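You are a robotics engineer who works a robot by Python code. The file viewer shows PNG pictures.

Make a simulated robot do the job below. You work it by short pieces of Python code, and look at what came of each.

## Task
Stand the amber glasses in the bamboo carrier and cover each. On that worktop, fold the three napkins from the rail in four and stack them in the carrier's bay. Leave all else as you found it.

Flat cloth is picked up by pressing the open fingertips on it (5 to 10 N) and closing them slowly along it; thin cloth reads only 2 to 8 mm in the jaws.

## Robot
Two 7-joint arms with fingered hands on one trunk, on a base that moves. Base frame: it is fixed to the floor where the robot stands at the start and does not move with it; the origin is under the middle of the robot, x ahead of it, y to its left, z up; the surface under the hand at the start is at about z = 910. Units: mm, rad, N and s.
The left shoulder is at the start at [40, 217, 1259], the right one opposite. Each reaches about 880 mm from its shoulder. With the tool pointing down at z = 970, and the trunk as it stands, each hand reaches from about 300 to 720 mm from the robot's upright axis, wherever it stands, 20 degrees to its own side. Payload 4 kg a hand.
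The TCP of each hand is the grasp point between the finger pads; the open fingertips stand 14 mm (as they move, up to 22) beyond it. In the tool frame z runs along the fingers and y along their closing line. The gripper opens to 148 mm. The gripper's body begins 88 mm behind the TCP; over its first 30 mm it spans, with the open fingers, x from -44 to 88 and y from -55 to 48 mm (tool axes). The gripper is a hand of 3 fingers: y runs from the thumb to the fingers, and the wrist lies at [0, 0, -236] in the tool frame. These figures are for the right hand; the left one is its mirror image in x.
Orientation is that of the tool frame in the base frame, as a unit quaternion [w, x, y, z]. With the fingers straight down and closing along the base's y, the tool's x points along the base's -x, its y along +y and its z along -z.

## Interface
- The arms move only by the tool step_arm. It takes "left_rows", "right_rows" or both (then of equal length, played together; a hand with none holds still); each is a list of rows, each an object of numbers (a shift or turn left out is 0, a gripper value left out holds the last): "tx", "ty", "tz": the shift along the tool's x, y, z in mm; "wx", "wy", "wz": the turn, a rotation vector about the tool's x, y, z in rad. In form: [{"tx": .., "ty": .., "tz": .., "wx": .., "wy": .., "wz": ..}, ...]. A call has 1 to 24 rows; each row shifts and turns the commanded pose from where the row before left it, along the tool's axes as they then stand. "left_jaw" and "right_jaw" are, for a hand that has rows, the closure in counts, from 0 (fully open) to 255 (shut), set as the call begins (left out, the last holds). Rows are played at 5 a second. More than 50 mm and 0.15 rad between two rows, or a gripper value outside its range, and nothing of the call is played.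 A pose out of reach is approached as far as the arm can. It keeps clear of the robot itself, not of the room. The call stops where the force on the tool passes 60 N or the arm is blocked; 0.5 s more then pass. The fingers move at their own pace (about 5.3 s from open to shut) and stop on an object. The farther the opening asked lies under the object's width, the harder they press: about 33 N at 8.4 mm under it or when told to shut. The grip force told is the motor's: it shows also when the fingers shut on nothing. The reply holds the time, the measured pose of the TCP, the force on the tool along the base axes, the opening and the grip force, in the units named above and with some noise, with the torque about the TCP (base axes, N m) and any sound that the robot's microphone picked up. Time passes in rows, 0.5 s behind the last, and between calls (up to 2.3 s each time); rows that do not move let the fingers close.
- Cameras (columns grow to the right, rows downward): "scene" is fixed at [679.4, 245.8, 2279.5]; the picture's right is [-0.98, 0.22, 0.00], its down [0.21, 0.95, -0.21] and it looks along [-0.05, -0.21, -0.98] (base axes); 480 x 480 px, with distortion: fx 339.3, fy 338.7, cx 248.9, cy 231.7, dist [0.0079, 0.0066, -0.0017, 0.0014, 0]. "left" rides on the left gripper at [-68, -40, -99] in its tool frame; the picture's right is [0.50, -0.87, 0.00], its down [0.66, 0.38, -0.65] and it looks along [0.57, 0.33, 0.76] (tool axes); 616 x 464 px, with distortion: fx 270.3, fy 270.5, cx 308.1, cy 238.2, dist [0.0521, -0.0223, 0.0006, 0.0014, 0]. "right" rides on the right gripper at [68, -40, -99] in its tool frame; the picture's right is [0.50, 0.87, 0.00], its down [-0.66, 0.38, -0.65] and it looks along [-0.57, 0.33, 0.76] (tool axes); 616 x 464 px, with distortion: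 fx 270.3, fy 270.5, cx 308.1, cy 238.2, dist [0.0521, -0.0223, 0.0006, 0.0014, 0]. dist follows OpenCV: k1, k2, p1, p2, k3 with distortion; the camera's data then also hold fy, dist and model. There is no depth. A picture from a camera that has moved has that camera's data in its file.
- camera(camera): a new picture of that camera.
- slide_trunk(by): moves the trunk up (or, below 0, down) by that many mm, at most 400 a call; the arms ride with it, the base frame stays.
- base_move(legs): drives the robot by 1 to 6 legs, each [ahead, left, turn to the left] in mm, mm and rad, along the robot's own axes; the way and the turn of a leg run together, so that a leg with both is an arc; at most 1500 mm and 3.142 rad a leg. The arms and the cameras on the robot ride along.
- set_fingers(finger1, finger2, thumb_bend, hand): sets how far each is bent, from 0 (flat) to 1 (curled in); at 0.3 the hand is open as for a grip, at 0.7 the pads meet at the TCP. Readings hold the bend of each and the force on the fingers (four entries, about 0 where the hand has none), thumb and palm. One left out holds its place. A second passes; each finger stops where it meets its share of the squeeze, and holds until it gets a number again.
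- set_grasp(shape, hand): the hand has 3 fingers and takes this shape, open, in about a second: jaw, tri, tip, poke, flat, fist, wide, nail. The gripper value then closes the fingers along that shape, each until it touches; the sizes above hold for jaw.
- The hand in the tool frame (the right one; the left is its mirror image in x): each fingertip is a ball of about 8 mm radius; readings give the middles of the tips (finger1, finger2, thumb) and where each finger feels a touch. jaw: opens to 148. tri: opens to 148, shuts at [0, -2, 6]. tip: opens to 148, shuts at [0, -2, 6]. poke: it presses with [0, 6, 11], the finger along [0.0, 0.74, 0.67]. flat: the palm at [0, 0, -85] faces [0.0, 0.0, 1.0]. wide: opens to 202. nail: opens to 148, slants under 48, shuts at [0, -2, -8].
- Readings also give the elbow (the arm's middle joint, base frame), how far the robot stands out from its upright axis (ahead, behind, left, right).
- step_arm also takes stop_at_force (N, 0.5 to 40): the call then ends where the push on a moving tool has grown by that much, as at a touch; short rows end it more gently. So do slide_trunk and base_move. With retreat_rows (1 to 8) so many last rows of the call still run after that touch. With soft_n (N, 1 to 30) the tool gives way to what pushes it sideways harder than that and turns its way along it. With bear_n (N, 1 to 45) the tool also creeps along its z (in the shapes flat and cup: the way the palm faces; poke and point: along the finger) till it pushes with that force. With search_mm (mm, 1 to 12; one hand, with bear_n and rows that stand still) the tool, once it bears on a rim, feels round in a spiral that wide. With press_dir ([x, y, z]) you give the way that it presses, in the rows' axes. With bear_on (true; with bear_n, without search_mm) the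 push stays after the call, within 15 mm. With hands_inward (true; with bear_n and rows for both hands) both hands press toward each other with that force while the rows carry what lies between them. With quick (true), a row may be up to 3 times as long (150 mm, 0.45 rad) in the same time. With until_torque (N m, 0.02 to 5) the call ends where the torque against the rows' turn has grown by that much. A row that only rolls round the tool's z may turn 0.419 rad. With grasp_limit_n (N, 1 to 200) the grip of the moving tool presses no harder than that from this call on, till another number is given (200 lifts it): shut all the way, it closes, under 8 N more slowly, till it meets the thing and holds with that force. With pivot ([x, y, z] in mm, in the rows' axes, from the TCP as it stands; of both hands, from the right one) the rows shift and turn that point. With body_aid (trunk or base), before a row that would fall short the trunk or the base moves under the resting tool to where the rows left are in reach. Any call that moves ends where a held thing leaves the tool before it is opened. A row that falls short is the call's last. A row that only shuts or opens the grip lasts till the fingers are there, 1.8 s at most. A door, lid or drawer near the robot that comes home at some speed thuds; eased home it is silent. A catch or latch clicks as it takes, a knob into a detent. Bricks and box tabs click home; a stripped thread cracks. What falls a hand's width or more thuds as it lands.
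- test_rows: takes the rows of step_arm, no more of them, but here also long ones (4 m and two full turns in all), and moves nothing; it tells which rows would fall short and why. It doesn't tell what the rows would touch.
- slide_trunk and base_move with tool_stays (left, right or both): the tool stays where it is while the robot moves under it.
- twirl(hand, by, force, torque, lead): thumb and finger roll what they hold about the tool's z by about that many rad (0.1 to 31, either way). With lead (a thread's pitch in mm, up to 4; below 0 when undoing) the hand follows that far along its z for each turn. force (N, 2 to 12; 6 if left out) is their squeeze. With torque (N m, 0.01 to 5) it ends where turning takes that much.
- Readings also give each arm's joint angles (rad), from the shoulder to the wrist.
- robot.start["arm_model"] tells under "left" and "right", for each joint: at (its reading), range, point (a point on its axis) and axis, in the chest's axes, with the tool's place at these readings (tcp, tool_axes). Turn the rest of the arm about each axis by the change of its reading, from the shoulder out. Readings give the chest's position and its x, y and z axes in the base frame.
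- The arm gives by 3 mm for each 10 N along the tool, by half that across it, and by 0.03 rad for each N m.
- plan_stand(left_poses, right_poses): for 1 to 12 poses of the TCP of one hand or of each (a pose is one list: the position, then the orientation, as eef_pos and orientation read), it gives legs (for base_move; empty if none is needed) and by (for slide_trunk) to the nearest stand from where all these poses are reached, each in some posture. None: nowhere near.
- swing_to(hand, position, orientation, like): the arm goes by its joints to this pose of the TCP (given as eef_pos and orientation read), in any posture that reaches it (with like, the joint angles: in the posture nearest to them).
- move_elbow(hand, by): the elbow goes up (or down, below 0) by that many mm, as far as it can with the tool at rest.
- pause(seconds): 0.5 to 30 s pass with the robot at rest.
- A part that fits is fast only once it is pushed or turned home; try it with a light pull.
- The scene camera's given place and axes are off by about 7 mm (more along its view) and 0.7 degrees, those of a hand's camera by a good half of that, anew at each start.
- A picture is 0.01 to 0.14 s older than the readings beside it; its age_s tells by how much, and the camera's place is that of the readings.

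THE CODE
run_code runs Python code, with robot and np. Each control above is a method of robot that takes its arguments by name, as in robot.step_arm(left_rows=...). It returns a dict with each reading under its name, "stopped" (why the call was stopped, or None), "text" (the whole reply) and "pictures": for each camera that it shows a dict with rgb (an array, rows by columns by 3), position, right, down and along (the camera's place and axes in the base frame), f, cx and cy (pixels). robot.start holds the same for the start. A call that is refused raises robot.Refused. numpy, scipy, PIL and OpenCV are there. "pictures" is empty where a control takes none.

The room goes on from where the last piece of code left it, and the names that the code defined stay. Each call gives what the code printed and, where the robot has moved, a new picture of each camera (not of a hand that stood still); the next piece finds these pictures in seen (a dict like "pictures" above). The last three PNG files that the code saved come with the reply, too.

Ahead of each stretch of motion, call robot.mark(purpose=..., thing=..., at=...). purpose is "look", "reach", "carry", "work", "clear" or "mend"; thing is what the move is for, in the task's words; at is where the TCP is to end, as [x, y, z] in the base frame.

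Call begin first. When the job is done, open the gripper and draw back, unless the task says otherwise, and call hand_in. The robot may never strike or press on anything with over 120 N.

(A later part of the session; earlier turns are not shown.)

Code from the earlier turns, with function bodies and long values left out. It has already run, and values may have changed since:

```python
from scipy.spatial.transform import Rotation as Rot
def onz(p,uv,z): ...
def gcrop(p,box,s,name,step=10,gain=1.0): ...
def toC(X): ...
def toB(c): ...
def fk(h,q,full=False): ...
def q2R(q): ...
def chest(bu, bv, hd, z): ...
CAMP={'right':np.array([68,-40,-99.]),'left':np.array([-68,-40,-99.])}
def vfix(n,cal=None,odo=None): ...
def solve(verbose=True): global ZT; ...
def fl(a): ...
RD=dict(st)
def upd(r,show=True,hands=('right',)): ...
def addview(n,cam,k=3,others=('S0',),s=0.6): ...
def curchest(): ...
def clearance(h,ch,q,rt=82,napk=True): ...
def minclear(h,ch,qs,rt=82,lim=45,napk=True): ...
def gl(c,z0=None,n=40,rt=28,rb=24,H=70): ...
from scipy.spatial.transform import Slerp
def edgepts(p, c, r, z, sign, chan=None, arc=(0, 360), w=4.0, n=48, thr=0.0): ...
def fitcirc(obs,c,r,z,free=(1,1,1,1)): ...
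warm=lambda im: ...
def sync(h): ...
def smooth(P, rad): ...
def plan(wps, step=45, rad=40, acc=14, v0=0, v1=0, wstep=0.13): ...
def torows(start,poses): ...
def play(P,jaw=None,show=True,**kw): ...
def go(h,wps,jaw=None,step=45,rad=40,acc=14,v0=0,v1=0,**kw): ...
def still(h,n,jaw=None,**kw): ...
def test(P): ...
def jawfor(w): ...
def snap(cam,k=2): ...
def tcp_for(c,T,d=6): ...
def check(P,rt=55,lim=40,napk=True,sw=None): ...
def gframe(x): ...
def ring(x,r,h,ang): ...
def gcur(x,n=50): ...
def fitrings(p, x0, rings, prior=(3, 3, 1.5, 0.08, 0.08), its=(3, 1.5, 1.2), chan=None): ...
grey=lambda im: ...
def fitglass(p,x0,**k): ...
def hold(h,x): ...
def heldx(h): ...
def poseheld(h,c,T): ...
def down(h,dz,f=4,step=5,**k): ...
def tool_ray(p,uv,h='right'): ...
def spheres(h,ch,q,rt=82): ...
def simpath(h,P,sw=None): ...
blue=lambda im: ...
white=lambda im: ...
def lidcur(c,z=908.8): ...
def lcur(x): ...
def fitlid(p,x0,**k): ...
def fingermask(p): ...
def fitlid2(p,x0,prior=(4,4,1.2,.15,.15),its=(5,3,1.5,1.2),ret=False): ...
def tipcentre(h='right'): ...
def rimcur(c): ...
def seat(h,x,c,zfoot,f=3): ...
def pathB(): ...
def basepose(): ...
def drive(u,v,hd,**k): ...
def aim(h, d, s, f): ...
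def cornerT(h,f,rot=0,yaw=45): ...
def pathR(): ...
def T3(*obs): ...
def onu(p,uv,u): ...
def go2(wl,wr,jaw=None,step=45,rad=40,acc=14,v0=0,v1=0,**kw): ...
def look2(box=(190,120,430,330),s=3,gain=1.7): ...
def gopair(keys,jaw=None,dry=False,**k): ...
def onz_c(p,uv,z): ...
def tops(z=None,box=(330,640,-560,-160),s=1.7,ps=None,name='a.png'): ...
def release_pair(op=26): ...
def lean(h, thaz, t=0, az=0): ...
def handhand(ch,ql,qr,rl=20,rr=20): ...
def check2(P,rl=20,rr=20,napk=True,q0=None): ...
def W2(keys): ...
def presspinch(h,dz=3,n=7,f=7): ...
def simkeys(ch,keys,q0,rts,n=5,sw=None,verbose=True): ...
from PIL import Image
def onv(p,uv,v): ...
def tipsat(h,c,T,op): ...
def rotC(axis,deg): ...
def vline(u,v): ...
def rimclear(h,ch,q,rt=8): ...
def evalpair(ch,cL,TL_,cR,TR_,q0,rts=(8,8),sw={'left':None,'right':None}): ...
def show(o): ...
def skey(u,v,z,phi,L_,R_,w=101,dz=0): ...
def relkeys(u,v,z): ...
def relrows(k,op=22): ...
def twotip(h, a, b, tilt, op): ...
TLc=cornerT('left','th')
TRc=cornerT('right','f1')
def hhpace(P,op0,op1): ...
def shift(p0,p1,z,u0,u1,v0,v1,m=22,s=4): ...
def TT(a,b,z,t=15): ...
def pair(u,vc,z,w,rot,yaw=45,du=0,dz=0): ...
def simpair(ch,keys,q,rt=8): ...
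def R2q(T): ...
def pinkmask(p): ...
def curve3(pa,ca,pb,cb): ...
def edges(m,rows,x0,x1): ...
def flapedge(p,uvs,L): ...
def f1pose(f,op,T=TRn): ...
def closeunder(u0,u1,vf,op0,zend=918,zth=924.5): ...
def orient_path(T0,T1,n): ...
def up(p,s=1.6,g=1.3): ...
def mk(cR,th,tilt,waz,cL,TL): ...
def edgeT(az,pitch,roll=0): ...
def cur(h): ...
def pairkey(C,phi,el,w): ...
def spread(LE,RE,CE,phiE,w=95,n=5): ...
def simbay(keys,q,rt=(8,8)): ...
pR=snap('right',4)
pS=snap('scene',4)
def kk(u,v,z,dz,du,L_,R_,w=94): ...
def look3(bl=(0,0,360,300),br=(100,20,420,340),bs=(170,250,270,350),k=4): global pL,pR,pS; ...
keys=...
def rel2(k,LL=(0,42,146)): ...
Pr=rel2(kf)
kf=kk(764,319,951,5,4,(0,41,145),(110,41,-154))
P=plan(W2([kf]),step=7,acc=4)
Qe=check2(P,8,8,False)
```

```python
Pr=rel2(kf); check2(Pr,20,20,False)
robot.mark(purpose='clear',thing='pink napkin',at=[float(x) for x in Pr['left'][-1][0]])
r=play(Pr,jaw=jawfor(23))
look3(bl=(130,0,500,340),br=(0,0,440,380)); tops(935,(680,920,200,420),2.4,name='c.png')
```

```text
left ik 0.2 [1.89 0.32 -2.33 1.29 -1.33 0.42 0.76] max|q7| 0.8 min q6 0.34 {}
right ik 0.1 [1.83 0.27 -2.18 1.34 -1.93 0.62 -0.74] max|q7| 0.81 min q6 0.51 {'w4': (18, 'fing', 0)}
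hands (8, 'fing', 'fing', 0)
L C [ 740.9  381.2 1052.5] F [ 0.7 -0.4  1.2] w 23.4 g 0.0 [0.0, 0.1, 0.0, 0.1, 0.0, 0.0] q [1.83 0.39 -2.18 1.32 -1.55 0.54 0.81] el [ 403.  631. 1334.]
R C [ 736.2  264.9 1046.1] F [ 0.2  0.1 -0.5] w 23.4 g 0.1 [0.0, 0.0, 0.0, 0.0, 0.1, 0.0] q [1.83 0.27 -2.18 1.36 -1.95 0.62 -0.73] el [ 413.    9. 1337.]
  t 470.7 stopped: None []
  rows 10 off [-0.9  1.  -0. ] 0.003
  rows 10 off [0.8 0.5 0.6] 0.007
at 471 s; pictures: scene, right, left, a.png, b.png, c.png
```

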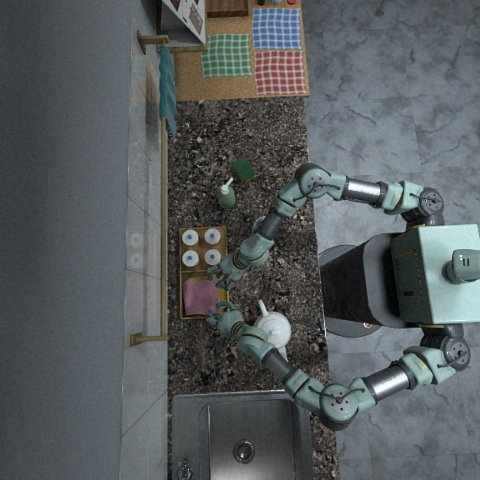

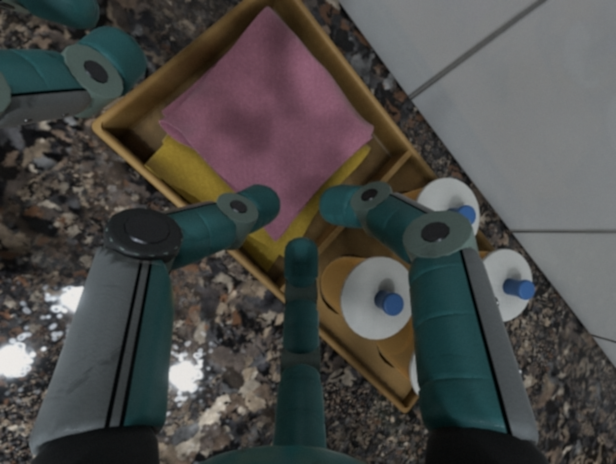

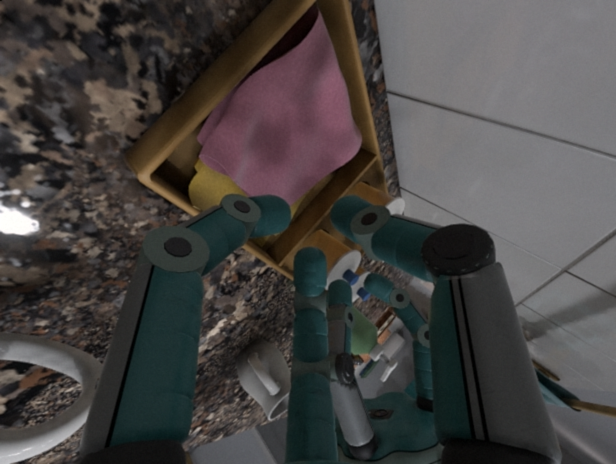

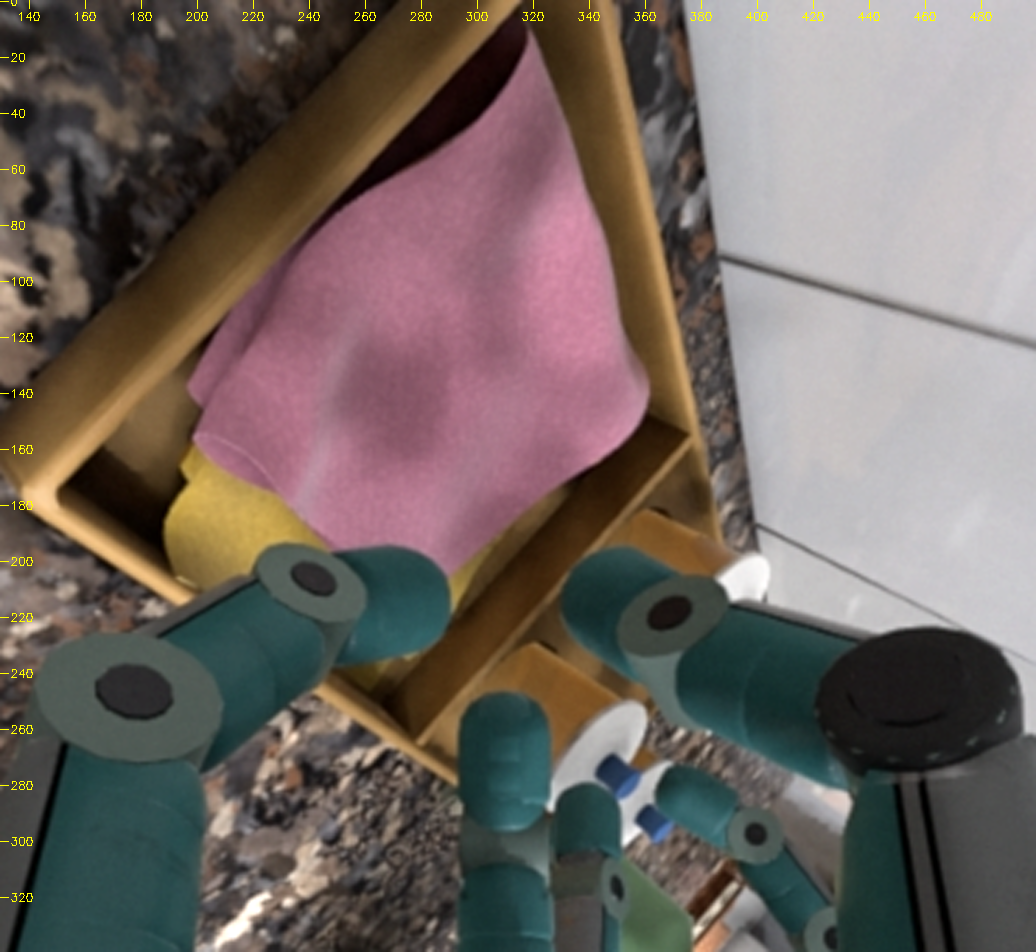

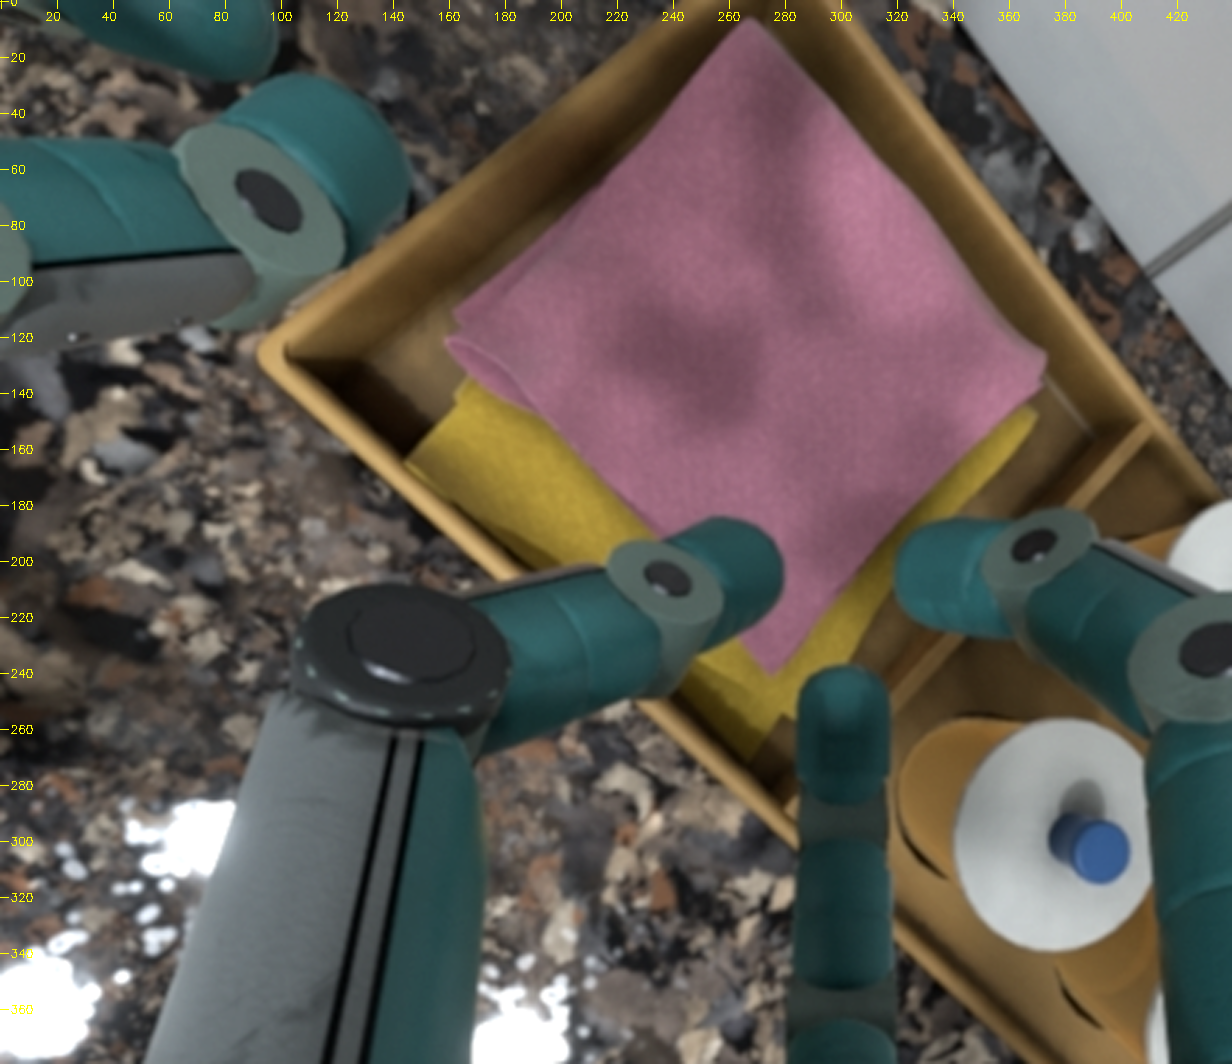

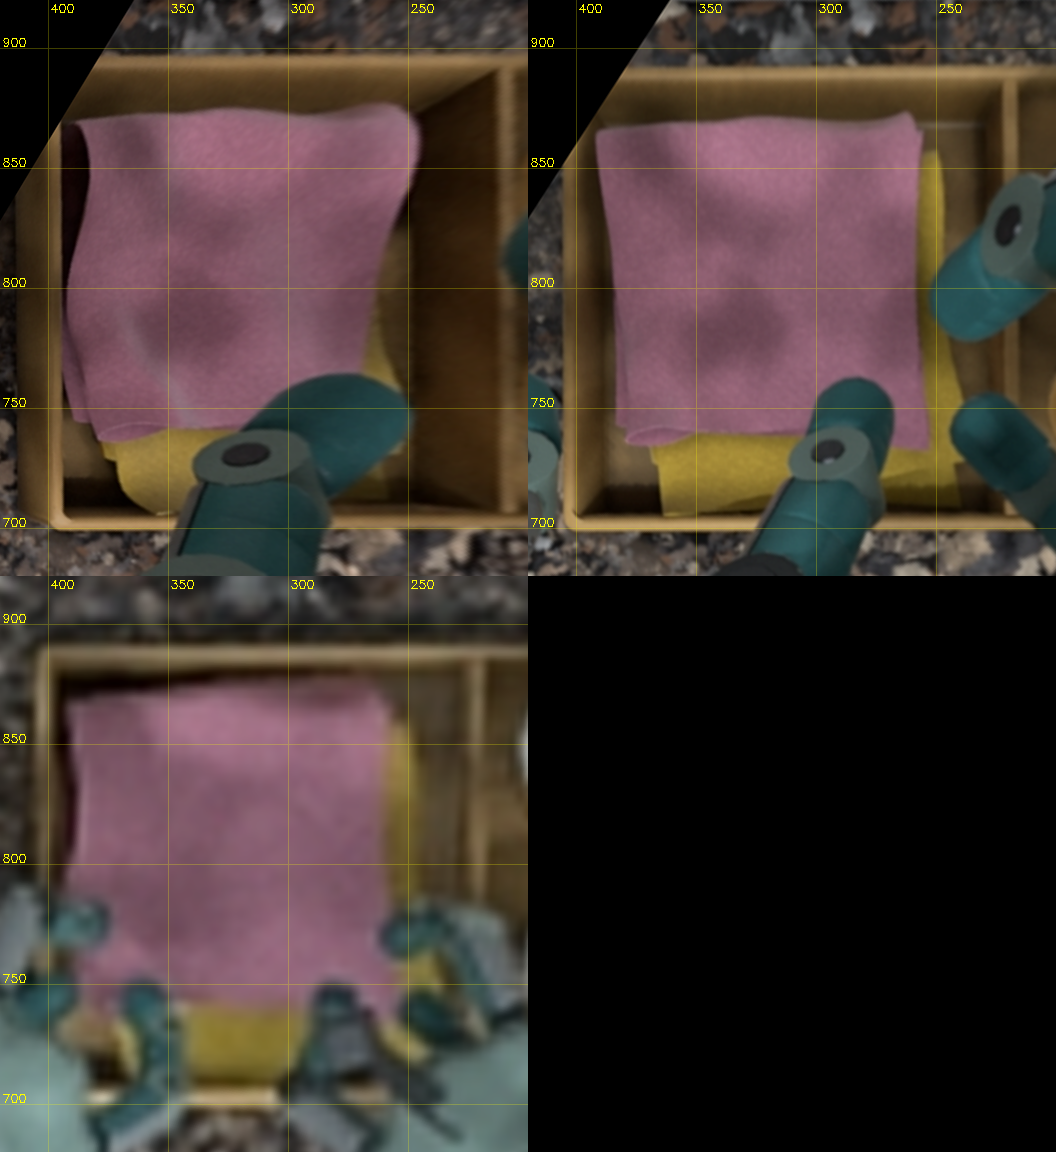

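```python
sync('left');sync('right'); ch=curchest(); q0={h:np.array(RD[h+'_joint angles']) for h in('left','right')}
k0=cur('left')+cur('right'); bv=basepose()[1]
def mid(T0,T1,s): return Slerp([0,1],Rot.from_matrix([T0,T1]))(s).as_matrix()
keys=[(np.array([735,bv+125,1140.]),mid(k0[1],TLc,.4),np.array([735,bv-95,1140.]),mid(k0[3],TRc,.4)),(np.array([742,bv+178,1197.]),TLc,np.array([742,bv-178,1200.]),TRc)]
P=plan(W2(keys),step=35,acc=9,wstep=0.12); print(len(P['left'])); Qe=check2(P,27,27,False); print(test(P)[:40])
for b in np.arange(300,-361,-40):
    c_=chest(25,b,0,1259); o={h:minclear(h,c_,[Qe[h]],27,50,True) for h in Qe}
    if o['left'] or o['right']: print(b,o)
for h in Qe: print(h,toC(fk(h,Qe[h],True)[2]@chest(23,-340,0,1259)[1].T+chest(23,-340,0,1259)[0])[[3,5]])
print(toC(TLc[:,2]),toC(TRc[:,2]),toC(TRc@CAMP['right']))
```

```text
14
left ik 0.1 [1.20 0.83 -1.14 1.44 -0.79 0.30 0.38] max|q7| 0.78 min q6 0.3 {}
right ik 0.2 [1.15 0.81 -1.05 1.44 -0.94 0.35 -1.62] max|q7| 1.62 min q6 0.28 {}
hands (25, 'fing', 'fing', 0)
every row is in reach
left fingertips at
-300 {'left': {'pump': (48, 'cam', 0)}, 'right': {}}
-340 {'left': {'pump': (37, 'cam', 0), 'nozzle': (47, 'cam', 0)}, 'right': {}}
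left [[ 317.3  126.4 1174.8]
 [ 568.8    7.3 1199.8]]
right [[ 316.2 -803.9 1165.5]
 [ 569.  -690.7 1202.5]]
[ 0.7 -0.7  0. ] [0.7 0.7 0. ] [-42.5 -97.5  68.6]
at 471 s; pictures: scene
```

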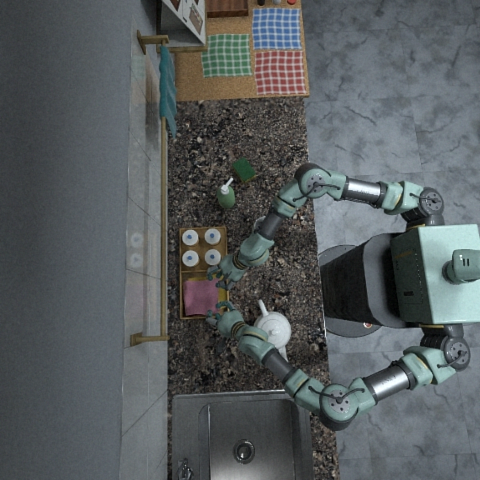

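```python
def camat(p,h,X,T):
    T0=q2R(RD[h+'_orientation']); X0=np.array(RD[h+'_eef_pos']); M=T@T0.T; o=dict(p)
    o['position']=X+M@(np.array(p['position'])-X0)
    for k in('right','down','along'): o[k]=M@np.array(p[k])
    return o
pold=camat(pR,'right',toB([524.6,-463.2,1279.7]),lean('right',232,44,-160)); print(toC(pold['position']))
pold2=camat(pR,'right',toB([521,-457.1,1318.7]),lean('right',108,52,-152))
T3((pold,(110,186)),(pS,(205,43))); T3((pold,(110,186)),(pold2,(462,250)))
T3((pold,(205,348)),(pS,(160,39))); T3((pold,(183,208)),(pold2,(505,166))); T3((pold,(113,168)),(pold2,(447,247)))
gcrop(pS,(120,0,260,110),7,'a.png',gain=1.3)
```

```text
[ 401.6 -465.6 1302.1]
[ 751.7 -678.  1101.4] [0.7 0.7]
[ 736.9 -670.1 1109.6] [1.5 1.5]
[ 862.6 -601.6 1310.9] [68.5 68.5]
[ 947.8 -669.8 1082.4] [2.3 2.3]
[ 740.3 -662.8 1085.3] [1.4 1.4]
at 471 s; pictures: a.png
```

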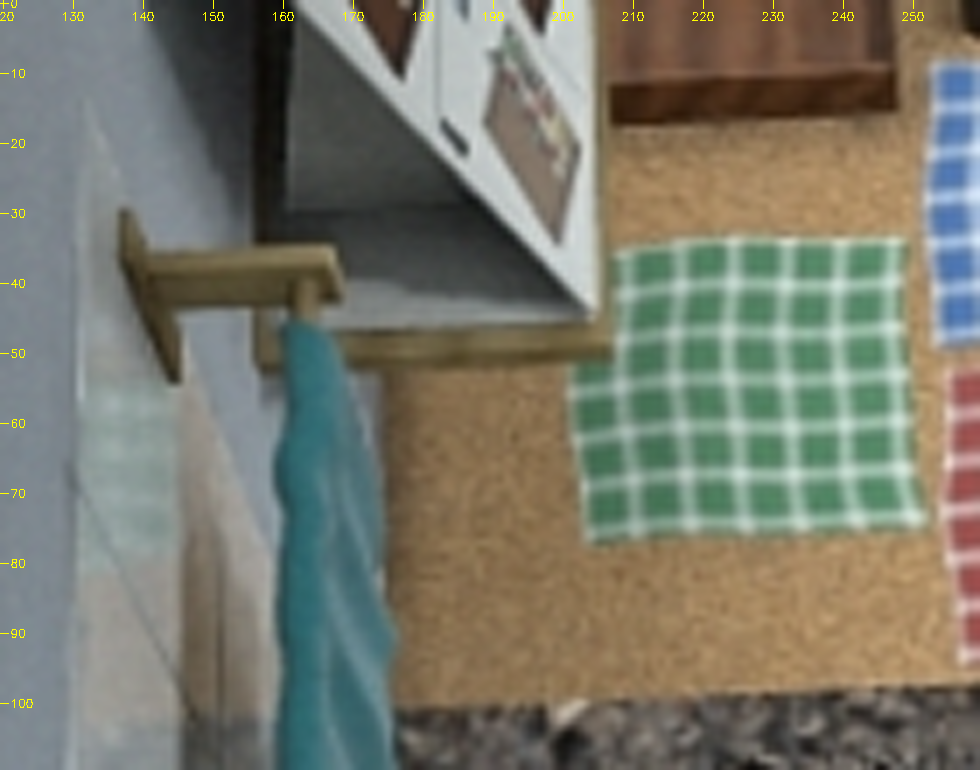

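```python
robot.mark(purpose='reach',thing='teal napkin',at=[float(x) for x in toB(tcp_for((852,-225,1191),TLc))])
r=play(P,jaw=jawfor(37))
Qn={h:np.array(RD[h+'_joint angles']) for h in('left','right')}; ok=True
for b in np.arange(300,-361,-30):
    c_=chest(25,b,0,1259); o={h:minclear(h,c_,[Qn[h]],27,25,True) for h in Qn}
    if o['left'] or o['right']: print(b,o); ok=False
if ok and not r['stopped']:
    r=drive(22,-340,0)
    pL=snap('left',4); pR=snap('right',4); pS=snap('scene',4)
    Image.fromarray(up(pL,1.6,1.5)).save('a.png'); Image.fromarray(up(pR,1.6,1.3)).save('b.png')
```

```text
L C [ 737.2  481.1 1196.9] F [2.9 1.4 2.7] w 36.8 g 0.0 [0.0, 0.0, 0.0, 0.0, 0.1, 0.0] q [1.20 0.84 -1.13 1.46 -0.81 0.29 0.40] el [ 314.  768. 1175.]
R C [ 737.2  118.6 1200.3] F [ 1.1 -0.7 -0.3] w 37.8 g 0.0 [0.0, 0.0, 0.0, 0.0, 0.1, 0.0] q [1.16 0.82 -1.05 1.46 -0.99 0.33 -1.56] el [ 314. -166. 1166.]
  t 474.8 stopped: None []
  rows 14 off [-0.6 -0.8 -0.1] 0.007
  rows 14 off [-0.6  1.2  0.3] 0.004
L C [ 731.6 -162.1 1196.7] F [3.9 2.2 2.9] w 36.8 g 0.1 [0.0, 0.0, 0.0, 0.0, 0.0, 0.0] q [1.19 0.84 -1.13 1.46 -0.81 0.29 0.40] el [ 306.  121. 1174.]
R C [ 733.6 -524.8 1200.7] F [ 1.  -0.8  0. ] w 37.8 g 0.1 [0.1, 0.1, 0.0, 0.0, 0.1, 0.1] q [1.16 0.82 -1.05 1.47 -0.99 0.33 -1.56] el [ 313. -814. 1167.]
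  t 478.7 stopped: None []
base [  19.3 -348.4    0.4]
at 479 s; pictures: scene, right, left, a.png, b.png
```

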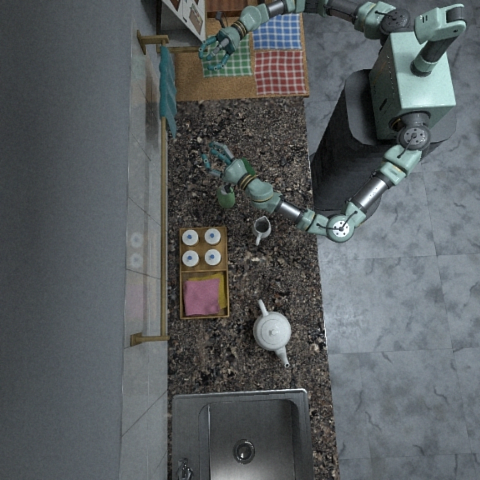

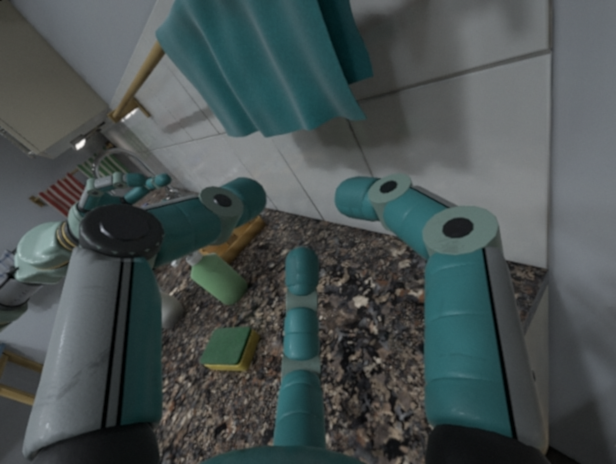

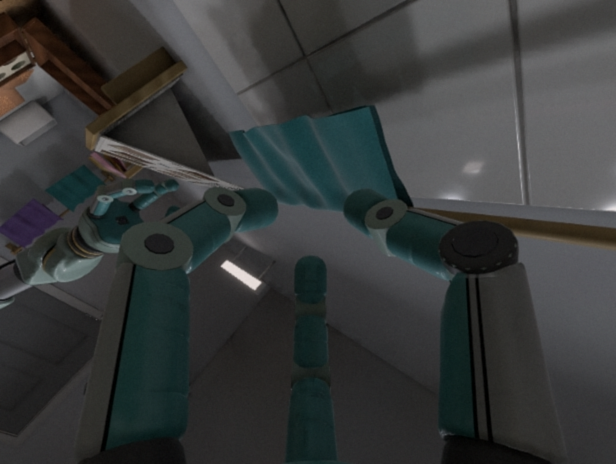

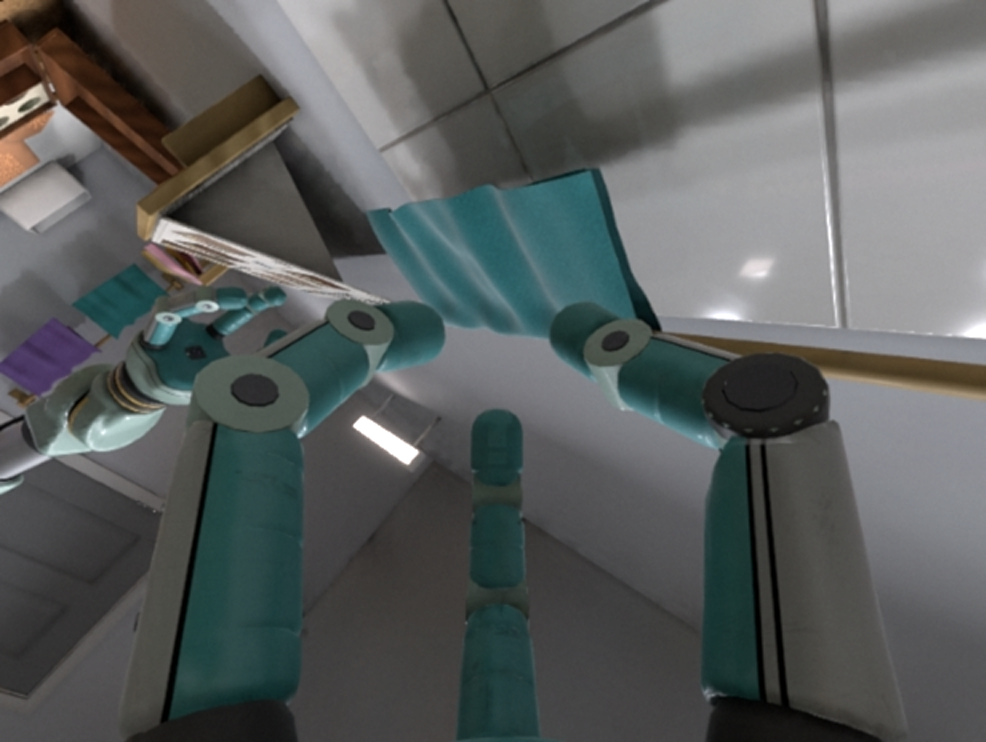

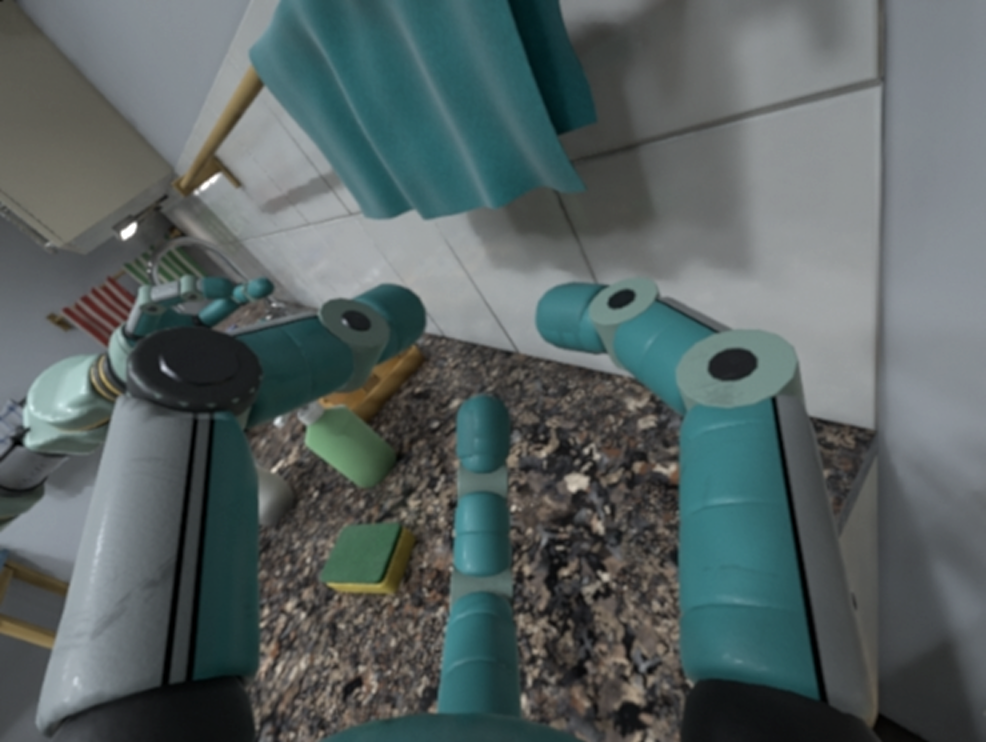

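```python
gcrop(pL,(220,90,430,220),5,'a.png',gain=2.4,step=10); gcrop(pR,(200,20,400,150),5,'b.png',gain=1.6,step=10); gcrop(pS,(150,35,195,145),8,'c.png',gain=1.8,step=5)
print(toC(pL['position']),toC(pR['position']))
```

```text
[ 691.4  -63.2 1123.5] [ 695.1 -623.8 1268.1]
at 479 s; pictures: a.png, b.png, c.png
```

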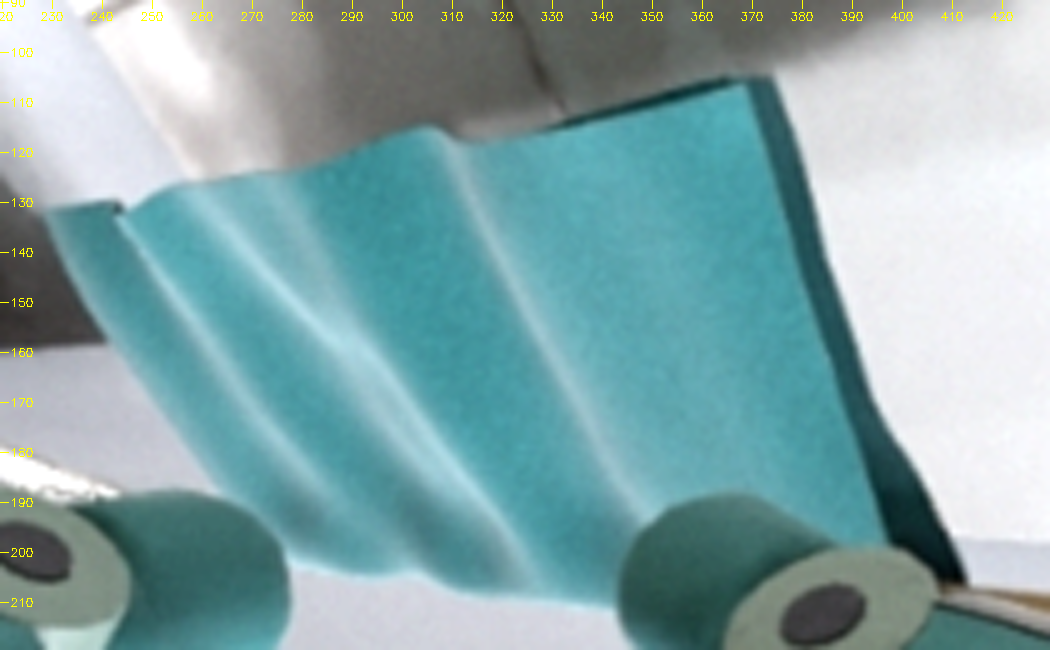

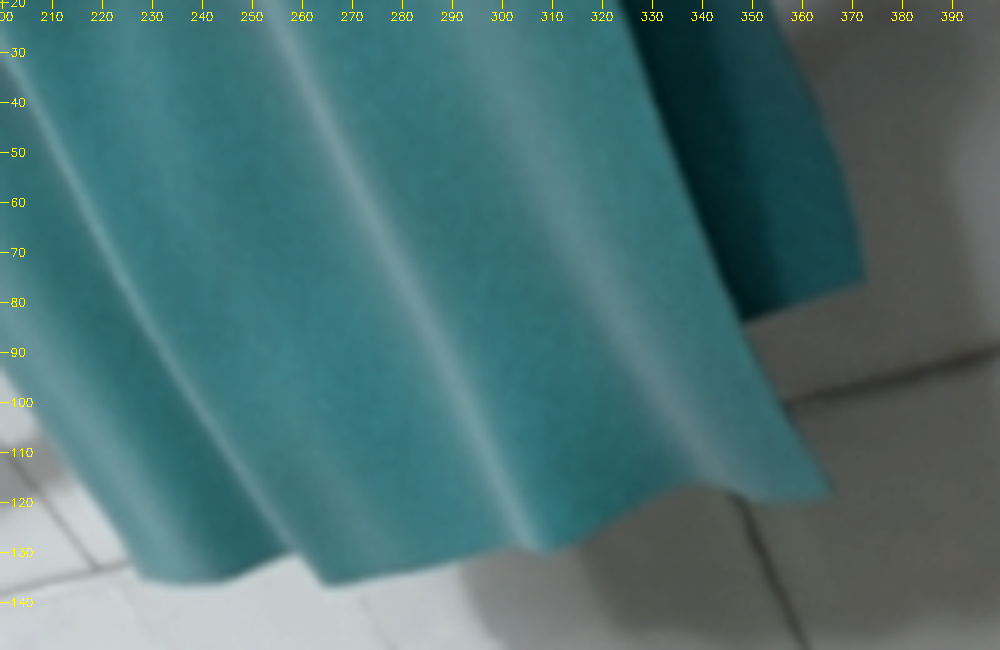

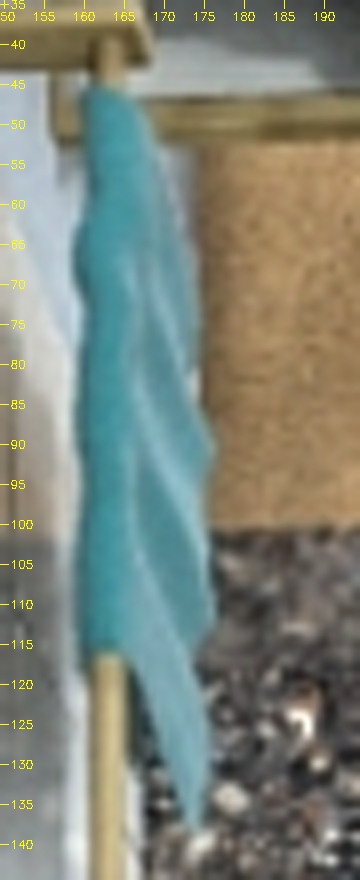

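```python
cR_=T3((pR,(366.5,118.5)),(pL,(228.5,131.5)))
cL_=T3((pL,(368.5,106.5)),(pS,(173.7,138.5)))
print('rear R', [onv(pR,(372.5,75.5),v).round() for v in(-478,-470,-462)])
print('rear L', [onv(pL,(374.3,104.7),v).round() for v in(-208,-213,-220,-228)], [onu(pL,(374.3,104.7),u).round() for u in(860,866,872,880)])
print('front L edge',[onv(pL,uv,cL_[1]).round() for uv in[(368.5,106.5),(375,127),(385,160),(396,197)]])
print('rear L edge',[onv(pL,uv,cL_[1]).round() for uv in[(374.3,104.7),(381,127),(390,157),(403,185),(413,205)]])
hemL_=[(368.5,106.5),(350,110.5),(333,115),(315,118.5),(305,114.7),(280,123.5),(255,126.5),(244,132),(243,130),(228.5,131.5)]
hemR_=[(227,134),(240,136),(258,130),(265,137),(285,133),(302,129),(310,130),(325,122),(340,116),(352,120),(366.5,118.5)]
print([toC(onz(pL,uv,1181+8*i/9)).round() for i,uv in enumerate(hemL_)])
print([toC(onz(pR,uv,1182+7*i/10)).round() for i,uv in enumerate(hemR_)])
print('rear hem L',[toC(onz(pL,uv,1183)).round() for uv in[(374.3,104.7),(366,104.5),(350,108),(335,113)]])
```

```text
[ 859.  -468.3 1185. ] [2. 2.]
[ 857.8 -214.  1198.3] [1.1 1.1]
rear R [array([ 870., -478., 1208.]), array([ 879., -470., 1205.]), array([ 889., -462., 1202.])]
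rear L [array([ 859., -208., 1198.]), array([ 865., -213., 1201.]), array([ 873., -220., 1204.]), array([ 882., -228., 1208.])] [array([ 860., -209., 1198.]), array([ 866., -214., 1201.]), array([ 872., -219., 1204.]), array([ 880., -226., 1207.])]
front L edge [array([ 859., -214., 1198.]), array([ 858., -214., 1215.]), array([ 854., -214., 1244.]), array([ 849., -214., 1282.])]
rear L edge [array([ 866., -214., 1201.]), array([ 864., -214., 1219.]), array([ 861., -214., 1246.]), array([ 863., -214., 1280.]), array([ 866., -214., 1309.])]
[array([ 820., -179., 1181.]), array([ 823., -196., 1182.]), array([ 824., -214., 1183.]), array([ 828., -238., 1184.]), array([ 842., -265., 1185.]), array([ 839., -303., 1185.]), array([ 850., -372., 1186.]), array([ 845., -395., 1187.]), array([ 854., -413., 1188.]), array([ 865., -481., 1189.])]
[array([ 888., -132., 1182.]), array([ 871., -214., 1183.]), array([ 877., -264., 1183.]), array([ 854., -315., 1184.]), array([ 854., -359., 1185.]), array([ 855., -389., 1186.]), array([ 849., -408., 1186.]), array([ 858., -422., 1187.]), array([ 862., -439., 1188.]), array([ 850., -462., 1188.]), array([ 847., -479., 1189.])]
rear hem L [array([ 825., -179., 1183.]), array([ 828., -187., 1183.]), array([ 829., -202., 1183.]), array([ 827., -214., 1183.])]
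at 479 s; pictures: none, as the robot has not moved
```

```python
pL0,pR0=pL,pR
k=(np.array([818,-184,1198.]),TLc,np.array([818,-496,1197.]),TRc)
P=plan(W2([k]),step=25,acc=8); check2(P,27,27,False)
robot.mark(purpose='reach',thing='teal napkin',at=[float(x) for x in toB(tcp_for((852,-225,1198),TLc))])
r=play(P)
pL=snap('left',6); pR=snap('right',6); pS=snap('scene',4)
gcrop(pL,(180,60,440,240),4,'a.png',gain=2.4,step=10); gcrop(pR,(200,20,420,220),4.6,'b.png',gain=1.6,step=10)
print(toC(pL['position']),toC(pR['position']))
```

```text
left ik 0.2 [1.26 0.54 -1.03 0.93 -0.83 0.60 0.11] max|q7| 0.38 min q6 0.31 {'pump': (34, 'cam', 0)}
right ik 0.1 [1.22 0.53 -0.94 0.97 -0.98 0.59 -1.88] max|q7| 1.88 min q6 0.36 {}
hands (275, 'fing', 'fing', 6)
L C [ 814.2 -181.  1198.4] F [3.1 1.6 2.8] w 36.8 g 0.1 [0.1, 0.0, 0.0, 0.0, 0.0, 0.0] q [1.26 0.56 -1.03 0.96 -0.83 0.59 0.12] el [ 369.   40. 1176.]
R C [ 813.6 -501.5 1196.6] F [ 0.8 -0.7 -0.2] w 37.8 g 0.2 [0.0, 0.0, 0.0, 0.0, 0.0, 0.1] q [1.22 0.55 -0.94 1.01 -0.99 0.57 -1.85] el [ 372. -733. 1164.]
  t 480.5 stopped: None []
  rows 7 off [ 0.5 -1.2  0.4] 0.004
  rows 7 off [-0.1 -1.2 -0.4] 0.006
[ 775.4  -81.6 1125.2] [ 775.2 -600.6 1263.9]
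at 481 s; pictures: scene, right, left, a.png, b.png
```

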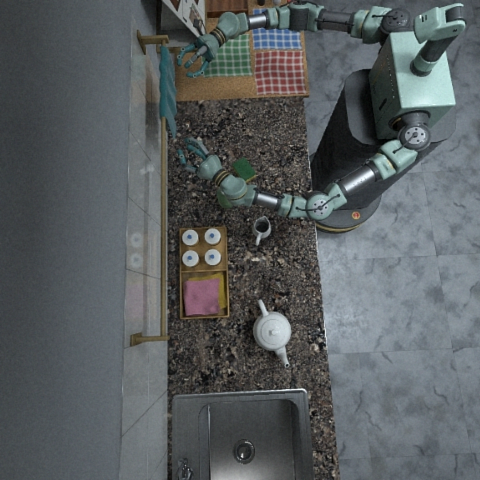

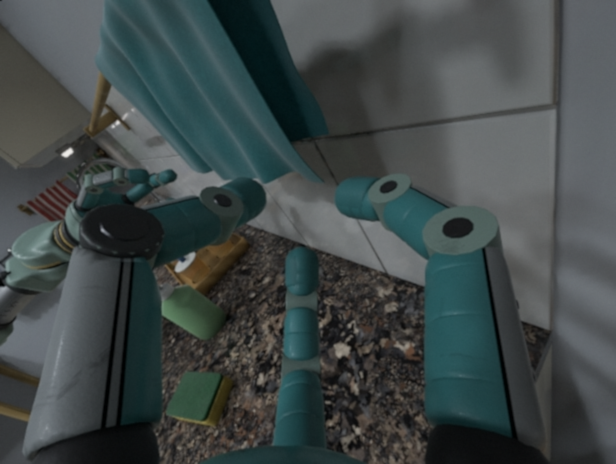

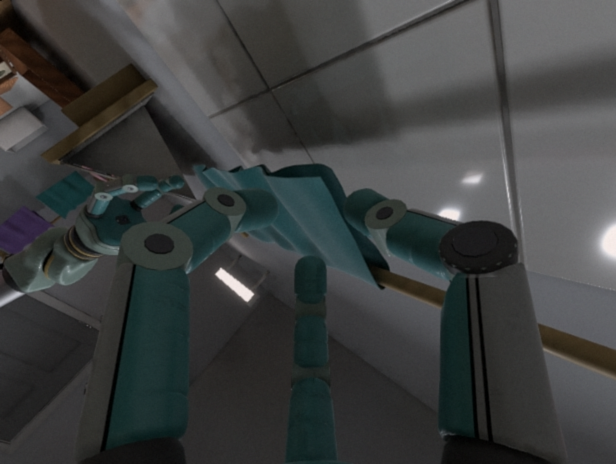

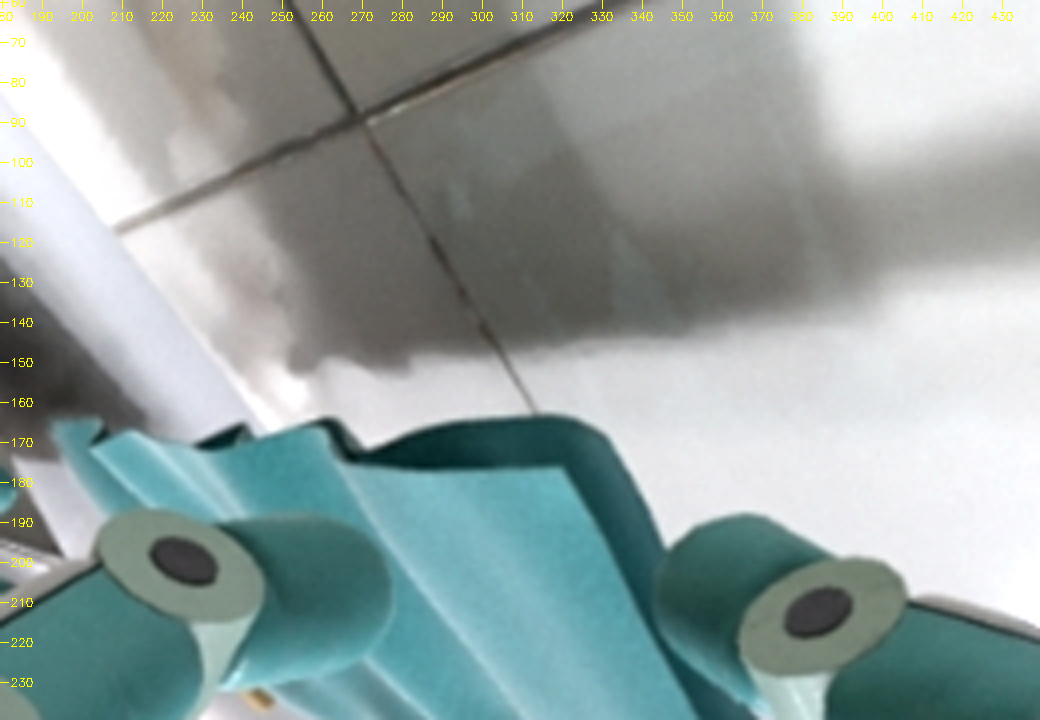

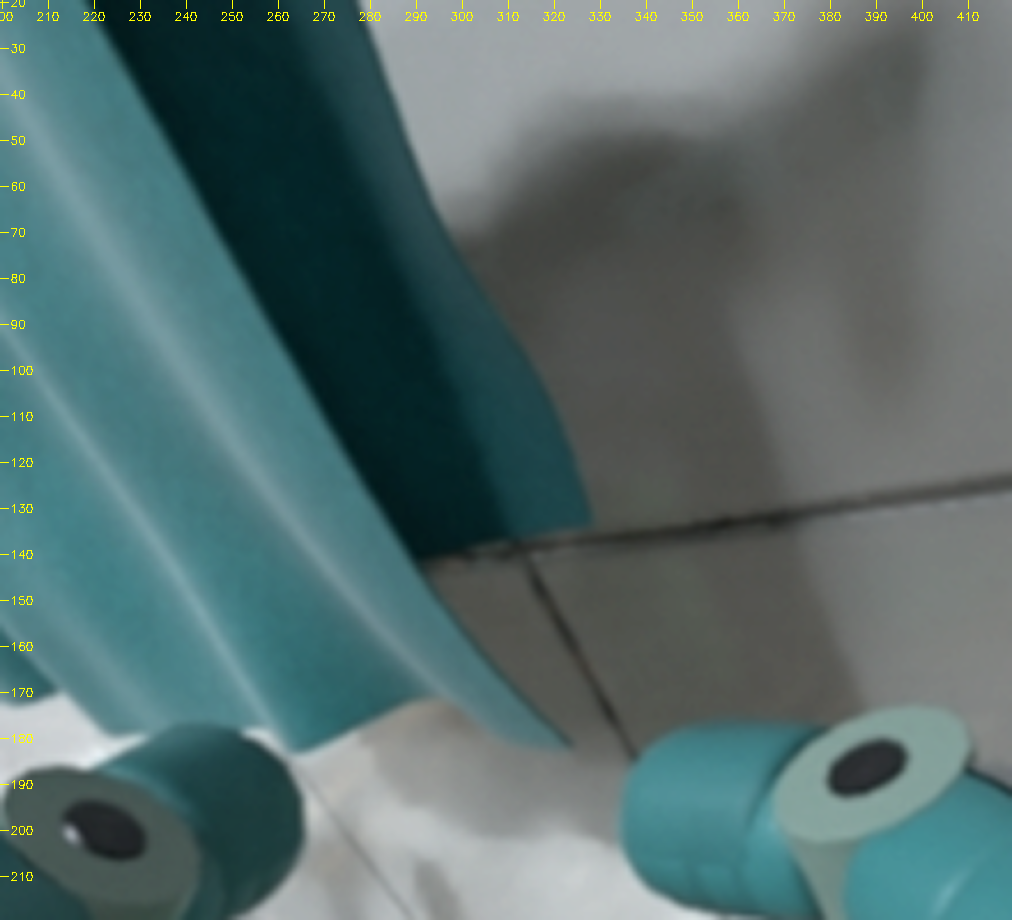

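```python
print('front L'); fL=T3((pL,(320,176.3)),(pL0,(368.5,106.5)))
print('rear L'); rL=T3((pL,(331,168.5)),(pL0,(374.3,104.7)))
print('front R'); fR=T3((pR,(324,181.5)),(pR0,(366.5,118.5)))
print('rear R'); rR=T3((pR,(328.5,133)),(pR0,(372.5,75.5)))
print('wave L'); T3((pL,(260,166.5)),(pL0,(305,114.7)))
print('front hem L'); curve3(pL0,[(368.5,106.5),(360,108.3),(350,110.5),(333,115),(315,118.5),(305,114.7)],pL,[(320,176.3),(300,176.3),(280,176),(267,174.5),(263,170),(260,166.5)])
print('rear hem L'); curve3(pL0,[(374.3,104.7),(370,104.3),(366,104.5),(358,106),(350,108),(335,113)],pL,[(331,168.5),(324,164.5),(315,163.3),(300,164),(285,166.5),(272,171.5)])
print('front hem R'); curve3(pR0,[(366.5,118.5),(358,120),(352,120),(346,118),(340,116),(325,122),(310,130)],pR,[(324,181.5),(312,181),(305,177),(297,171),(288,172),(275,179),(264,183)])
print('front edge R'); curve3(pR0,[(366.5,118.5),(358,102),(348,84),(336,55)],pR,[(324,181.5),(305,162),(289,141),(262,95),(240,55),(222,25)])
```

```text
front L
[ 859.1 -213.8 1198.2] [0.1 0.1]
rear L
[ 874.6 -221.6 1204.8] [0.2 0.2]
front R
[ 862.8 -464.5 1181.1] [0.2 0.2]
rear R
[ 879.8 -469.4 1204.8] [0. 0.]
wave L
[ 864.7 -295.6 1194. ] [0.1 0.1]
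front hem L
(368.5, 106.5) [320. 176.] [ 859.1 -213.7 1198.3] 0.3
(360, 108.3) [312. 176.] [ 858.7 -221.7 1197.9] 0.0
(350, 110.5) [301. 176.] [ 857.6 -231.2 1197.2] 0.0
(333, 115) [285. 176.] [ 857.6 -251.5 1197.5] 0.0
(315, 118.5) [268. 175.] [ 858.1 -276.1 1197. ] 0.0
(305, 114.7) [260. 166.] [ 864.7 -295.7 1193.9] 0.3
rear hem L
(374.3, 104.7) [331. 168.] [ 874.6 -221.5 1205. ] 0.4
(370, 104.3) [328. 167.] [ 876.9 -227.4 1204.8] 0.0
(366, 104.5) [324. 165.] [ 879.9 -234.1 1205.4] 0.0
(358, 106) [317. 164.] [ 882.1 -245.  1205.9] 0.0
(350, 108) [309. 164.] [ 882.5 -255.1 1206.1] 0.0
(335, 113) [295. 165.] [ 883.3 -276.7 1207.5] 0.0
front hem R
(366.5, 118.5) [324. 182.] [ 862.8 -464.7 1181. ] 0.4
(358, 120) [316. 181.] [ 863.2 -455.3 1180.8] 0.0
(352, 120) [310. 180.] [ 863.5 -448.6 1181.5] 0.0
(346, 118) [303. 176.] [ 865.  -441.4 1183.5] 0.0
(340, 116) [298. 171.] [ 867.8 -432.5 1184.9] 0.0
(325, 122) [282. 175.] [ 863.6 -415.5 1184.1] 0.0
(310, 130) [266. 182.] [ 855.5 -399.9 1183. ] 0.0
front edge R
(366.5, 118.5) [324. 182.] [ 862.8 -464.7 1181. ] 0.4
(358, 102) [310. 167.] [ 856.5 -468.8 1198.1] 0.0
(348, 84) [294. 148.] [ 854.5 -468.2 1213.1] 0.1
(336, 55) [274. 115.] [ 854.3 -468.2 1232.9] 0.0
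at 481 s; pictures: none, as the robot has not moved
```

```python
k=(np.array([855,-227,1209.]),TLc,np.array([856,-455,1192.5]),TRc)
k1=(k[0]-22*toC(TLc[:,2]),TLc,k[2]-22*toC(TRc[:,2]),TRc)
P=plan(W2([k1,k]),step=16,acc=6,rad=10); check2(P,27,27,False)
r=play(P)
r=still(('left','right'),7,jaw=255,grasp_limit_n=15)
pL=snap('left',4); pR=snap('right',4)
gcrop(pL,(220,130,440,310),4.4,'a.png',gain=2.4,step=10); gcrop(pR,(200,80,420,280),4.4,'b.png',gain=1.8,step=10)
```

```text
left ik 0.1 [1.35 0.35 -1.01 0.63 -0.84 0.70 -0.01] max|q7| 0.11 min q6 0.6 {}
right ik 0.2 [1.29 0.33 -0.89 0.65 -0.98 0.69 -2.07] max|q7| 2.07 min q6 0.58 {}
hands (191, 'fing', 'fing', 6)
L C [ 851.  -224.5 1209.2] F [3.3 1.7 2.9] w 36.8 g 0.0 [0.0, 0.0, 0.0, 0.0, 0.0, 0.0] q [1.34 0.37 -1.02 0.68 -0.84 0.67 0.02] el [ 401.  -23. 1196.]
R C [ 851.3 -461.1 1191.9] F [ 0.7 -0.5  0.2] w 37.8 g 0.1 [0.1, 0.0, 0.0, 0.1, 0.0, 0.0] q [1.28 0.35 -0.90 0.70 -0.99 0.67 -2.04] el [ 402. -667. 1177.]
  t 483.2 stopped: None []
  rows 7 off [ 0.2 -1.8  0.2] 0.002
  rows 7 off [-0.5 -1.9 -0.6] 0.005
L C [ 851.1 -224.3 1209.2] F [3.6 1.5 2.7] w 0.0 g 14.6 [0.0, 0.1, 0.0, 0.0, 0.0, 0.1] q [1.34 0.37 -1.02 0.68 -0.84 0.67 0.02] el [ 401.  -23. 1197.]
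R C [ 851.5 -461.1 1192.1] F [ 1.1 -0.5  0.3] w 0.0 g 14.4 [0.1, 0.0, 0.1, 0.1, 0.1, 0.0] q [1.28 0.35 -0.90 0.70 -0.99 0.67 -2.04] el [ 403. -667. 1178.]
  t 486.9 stopped: None []
  rows 7 off [ 0.4 -1.5  0.2] 0.002
  rows 7 off [-0.3 -1.8 -0.4] 0.005
at 487 s; pictures: scene, right, left, a.png, b.png
```

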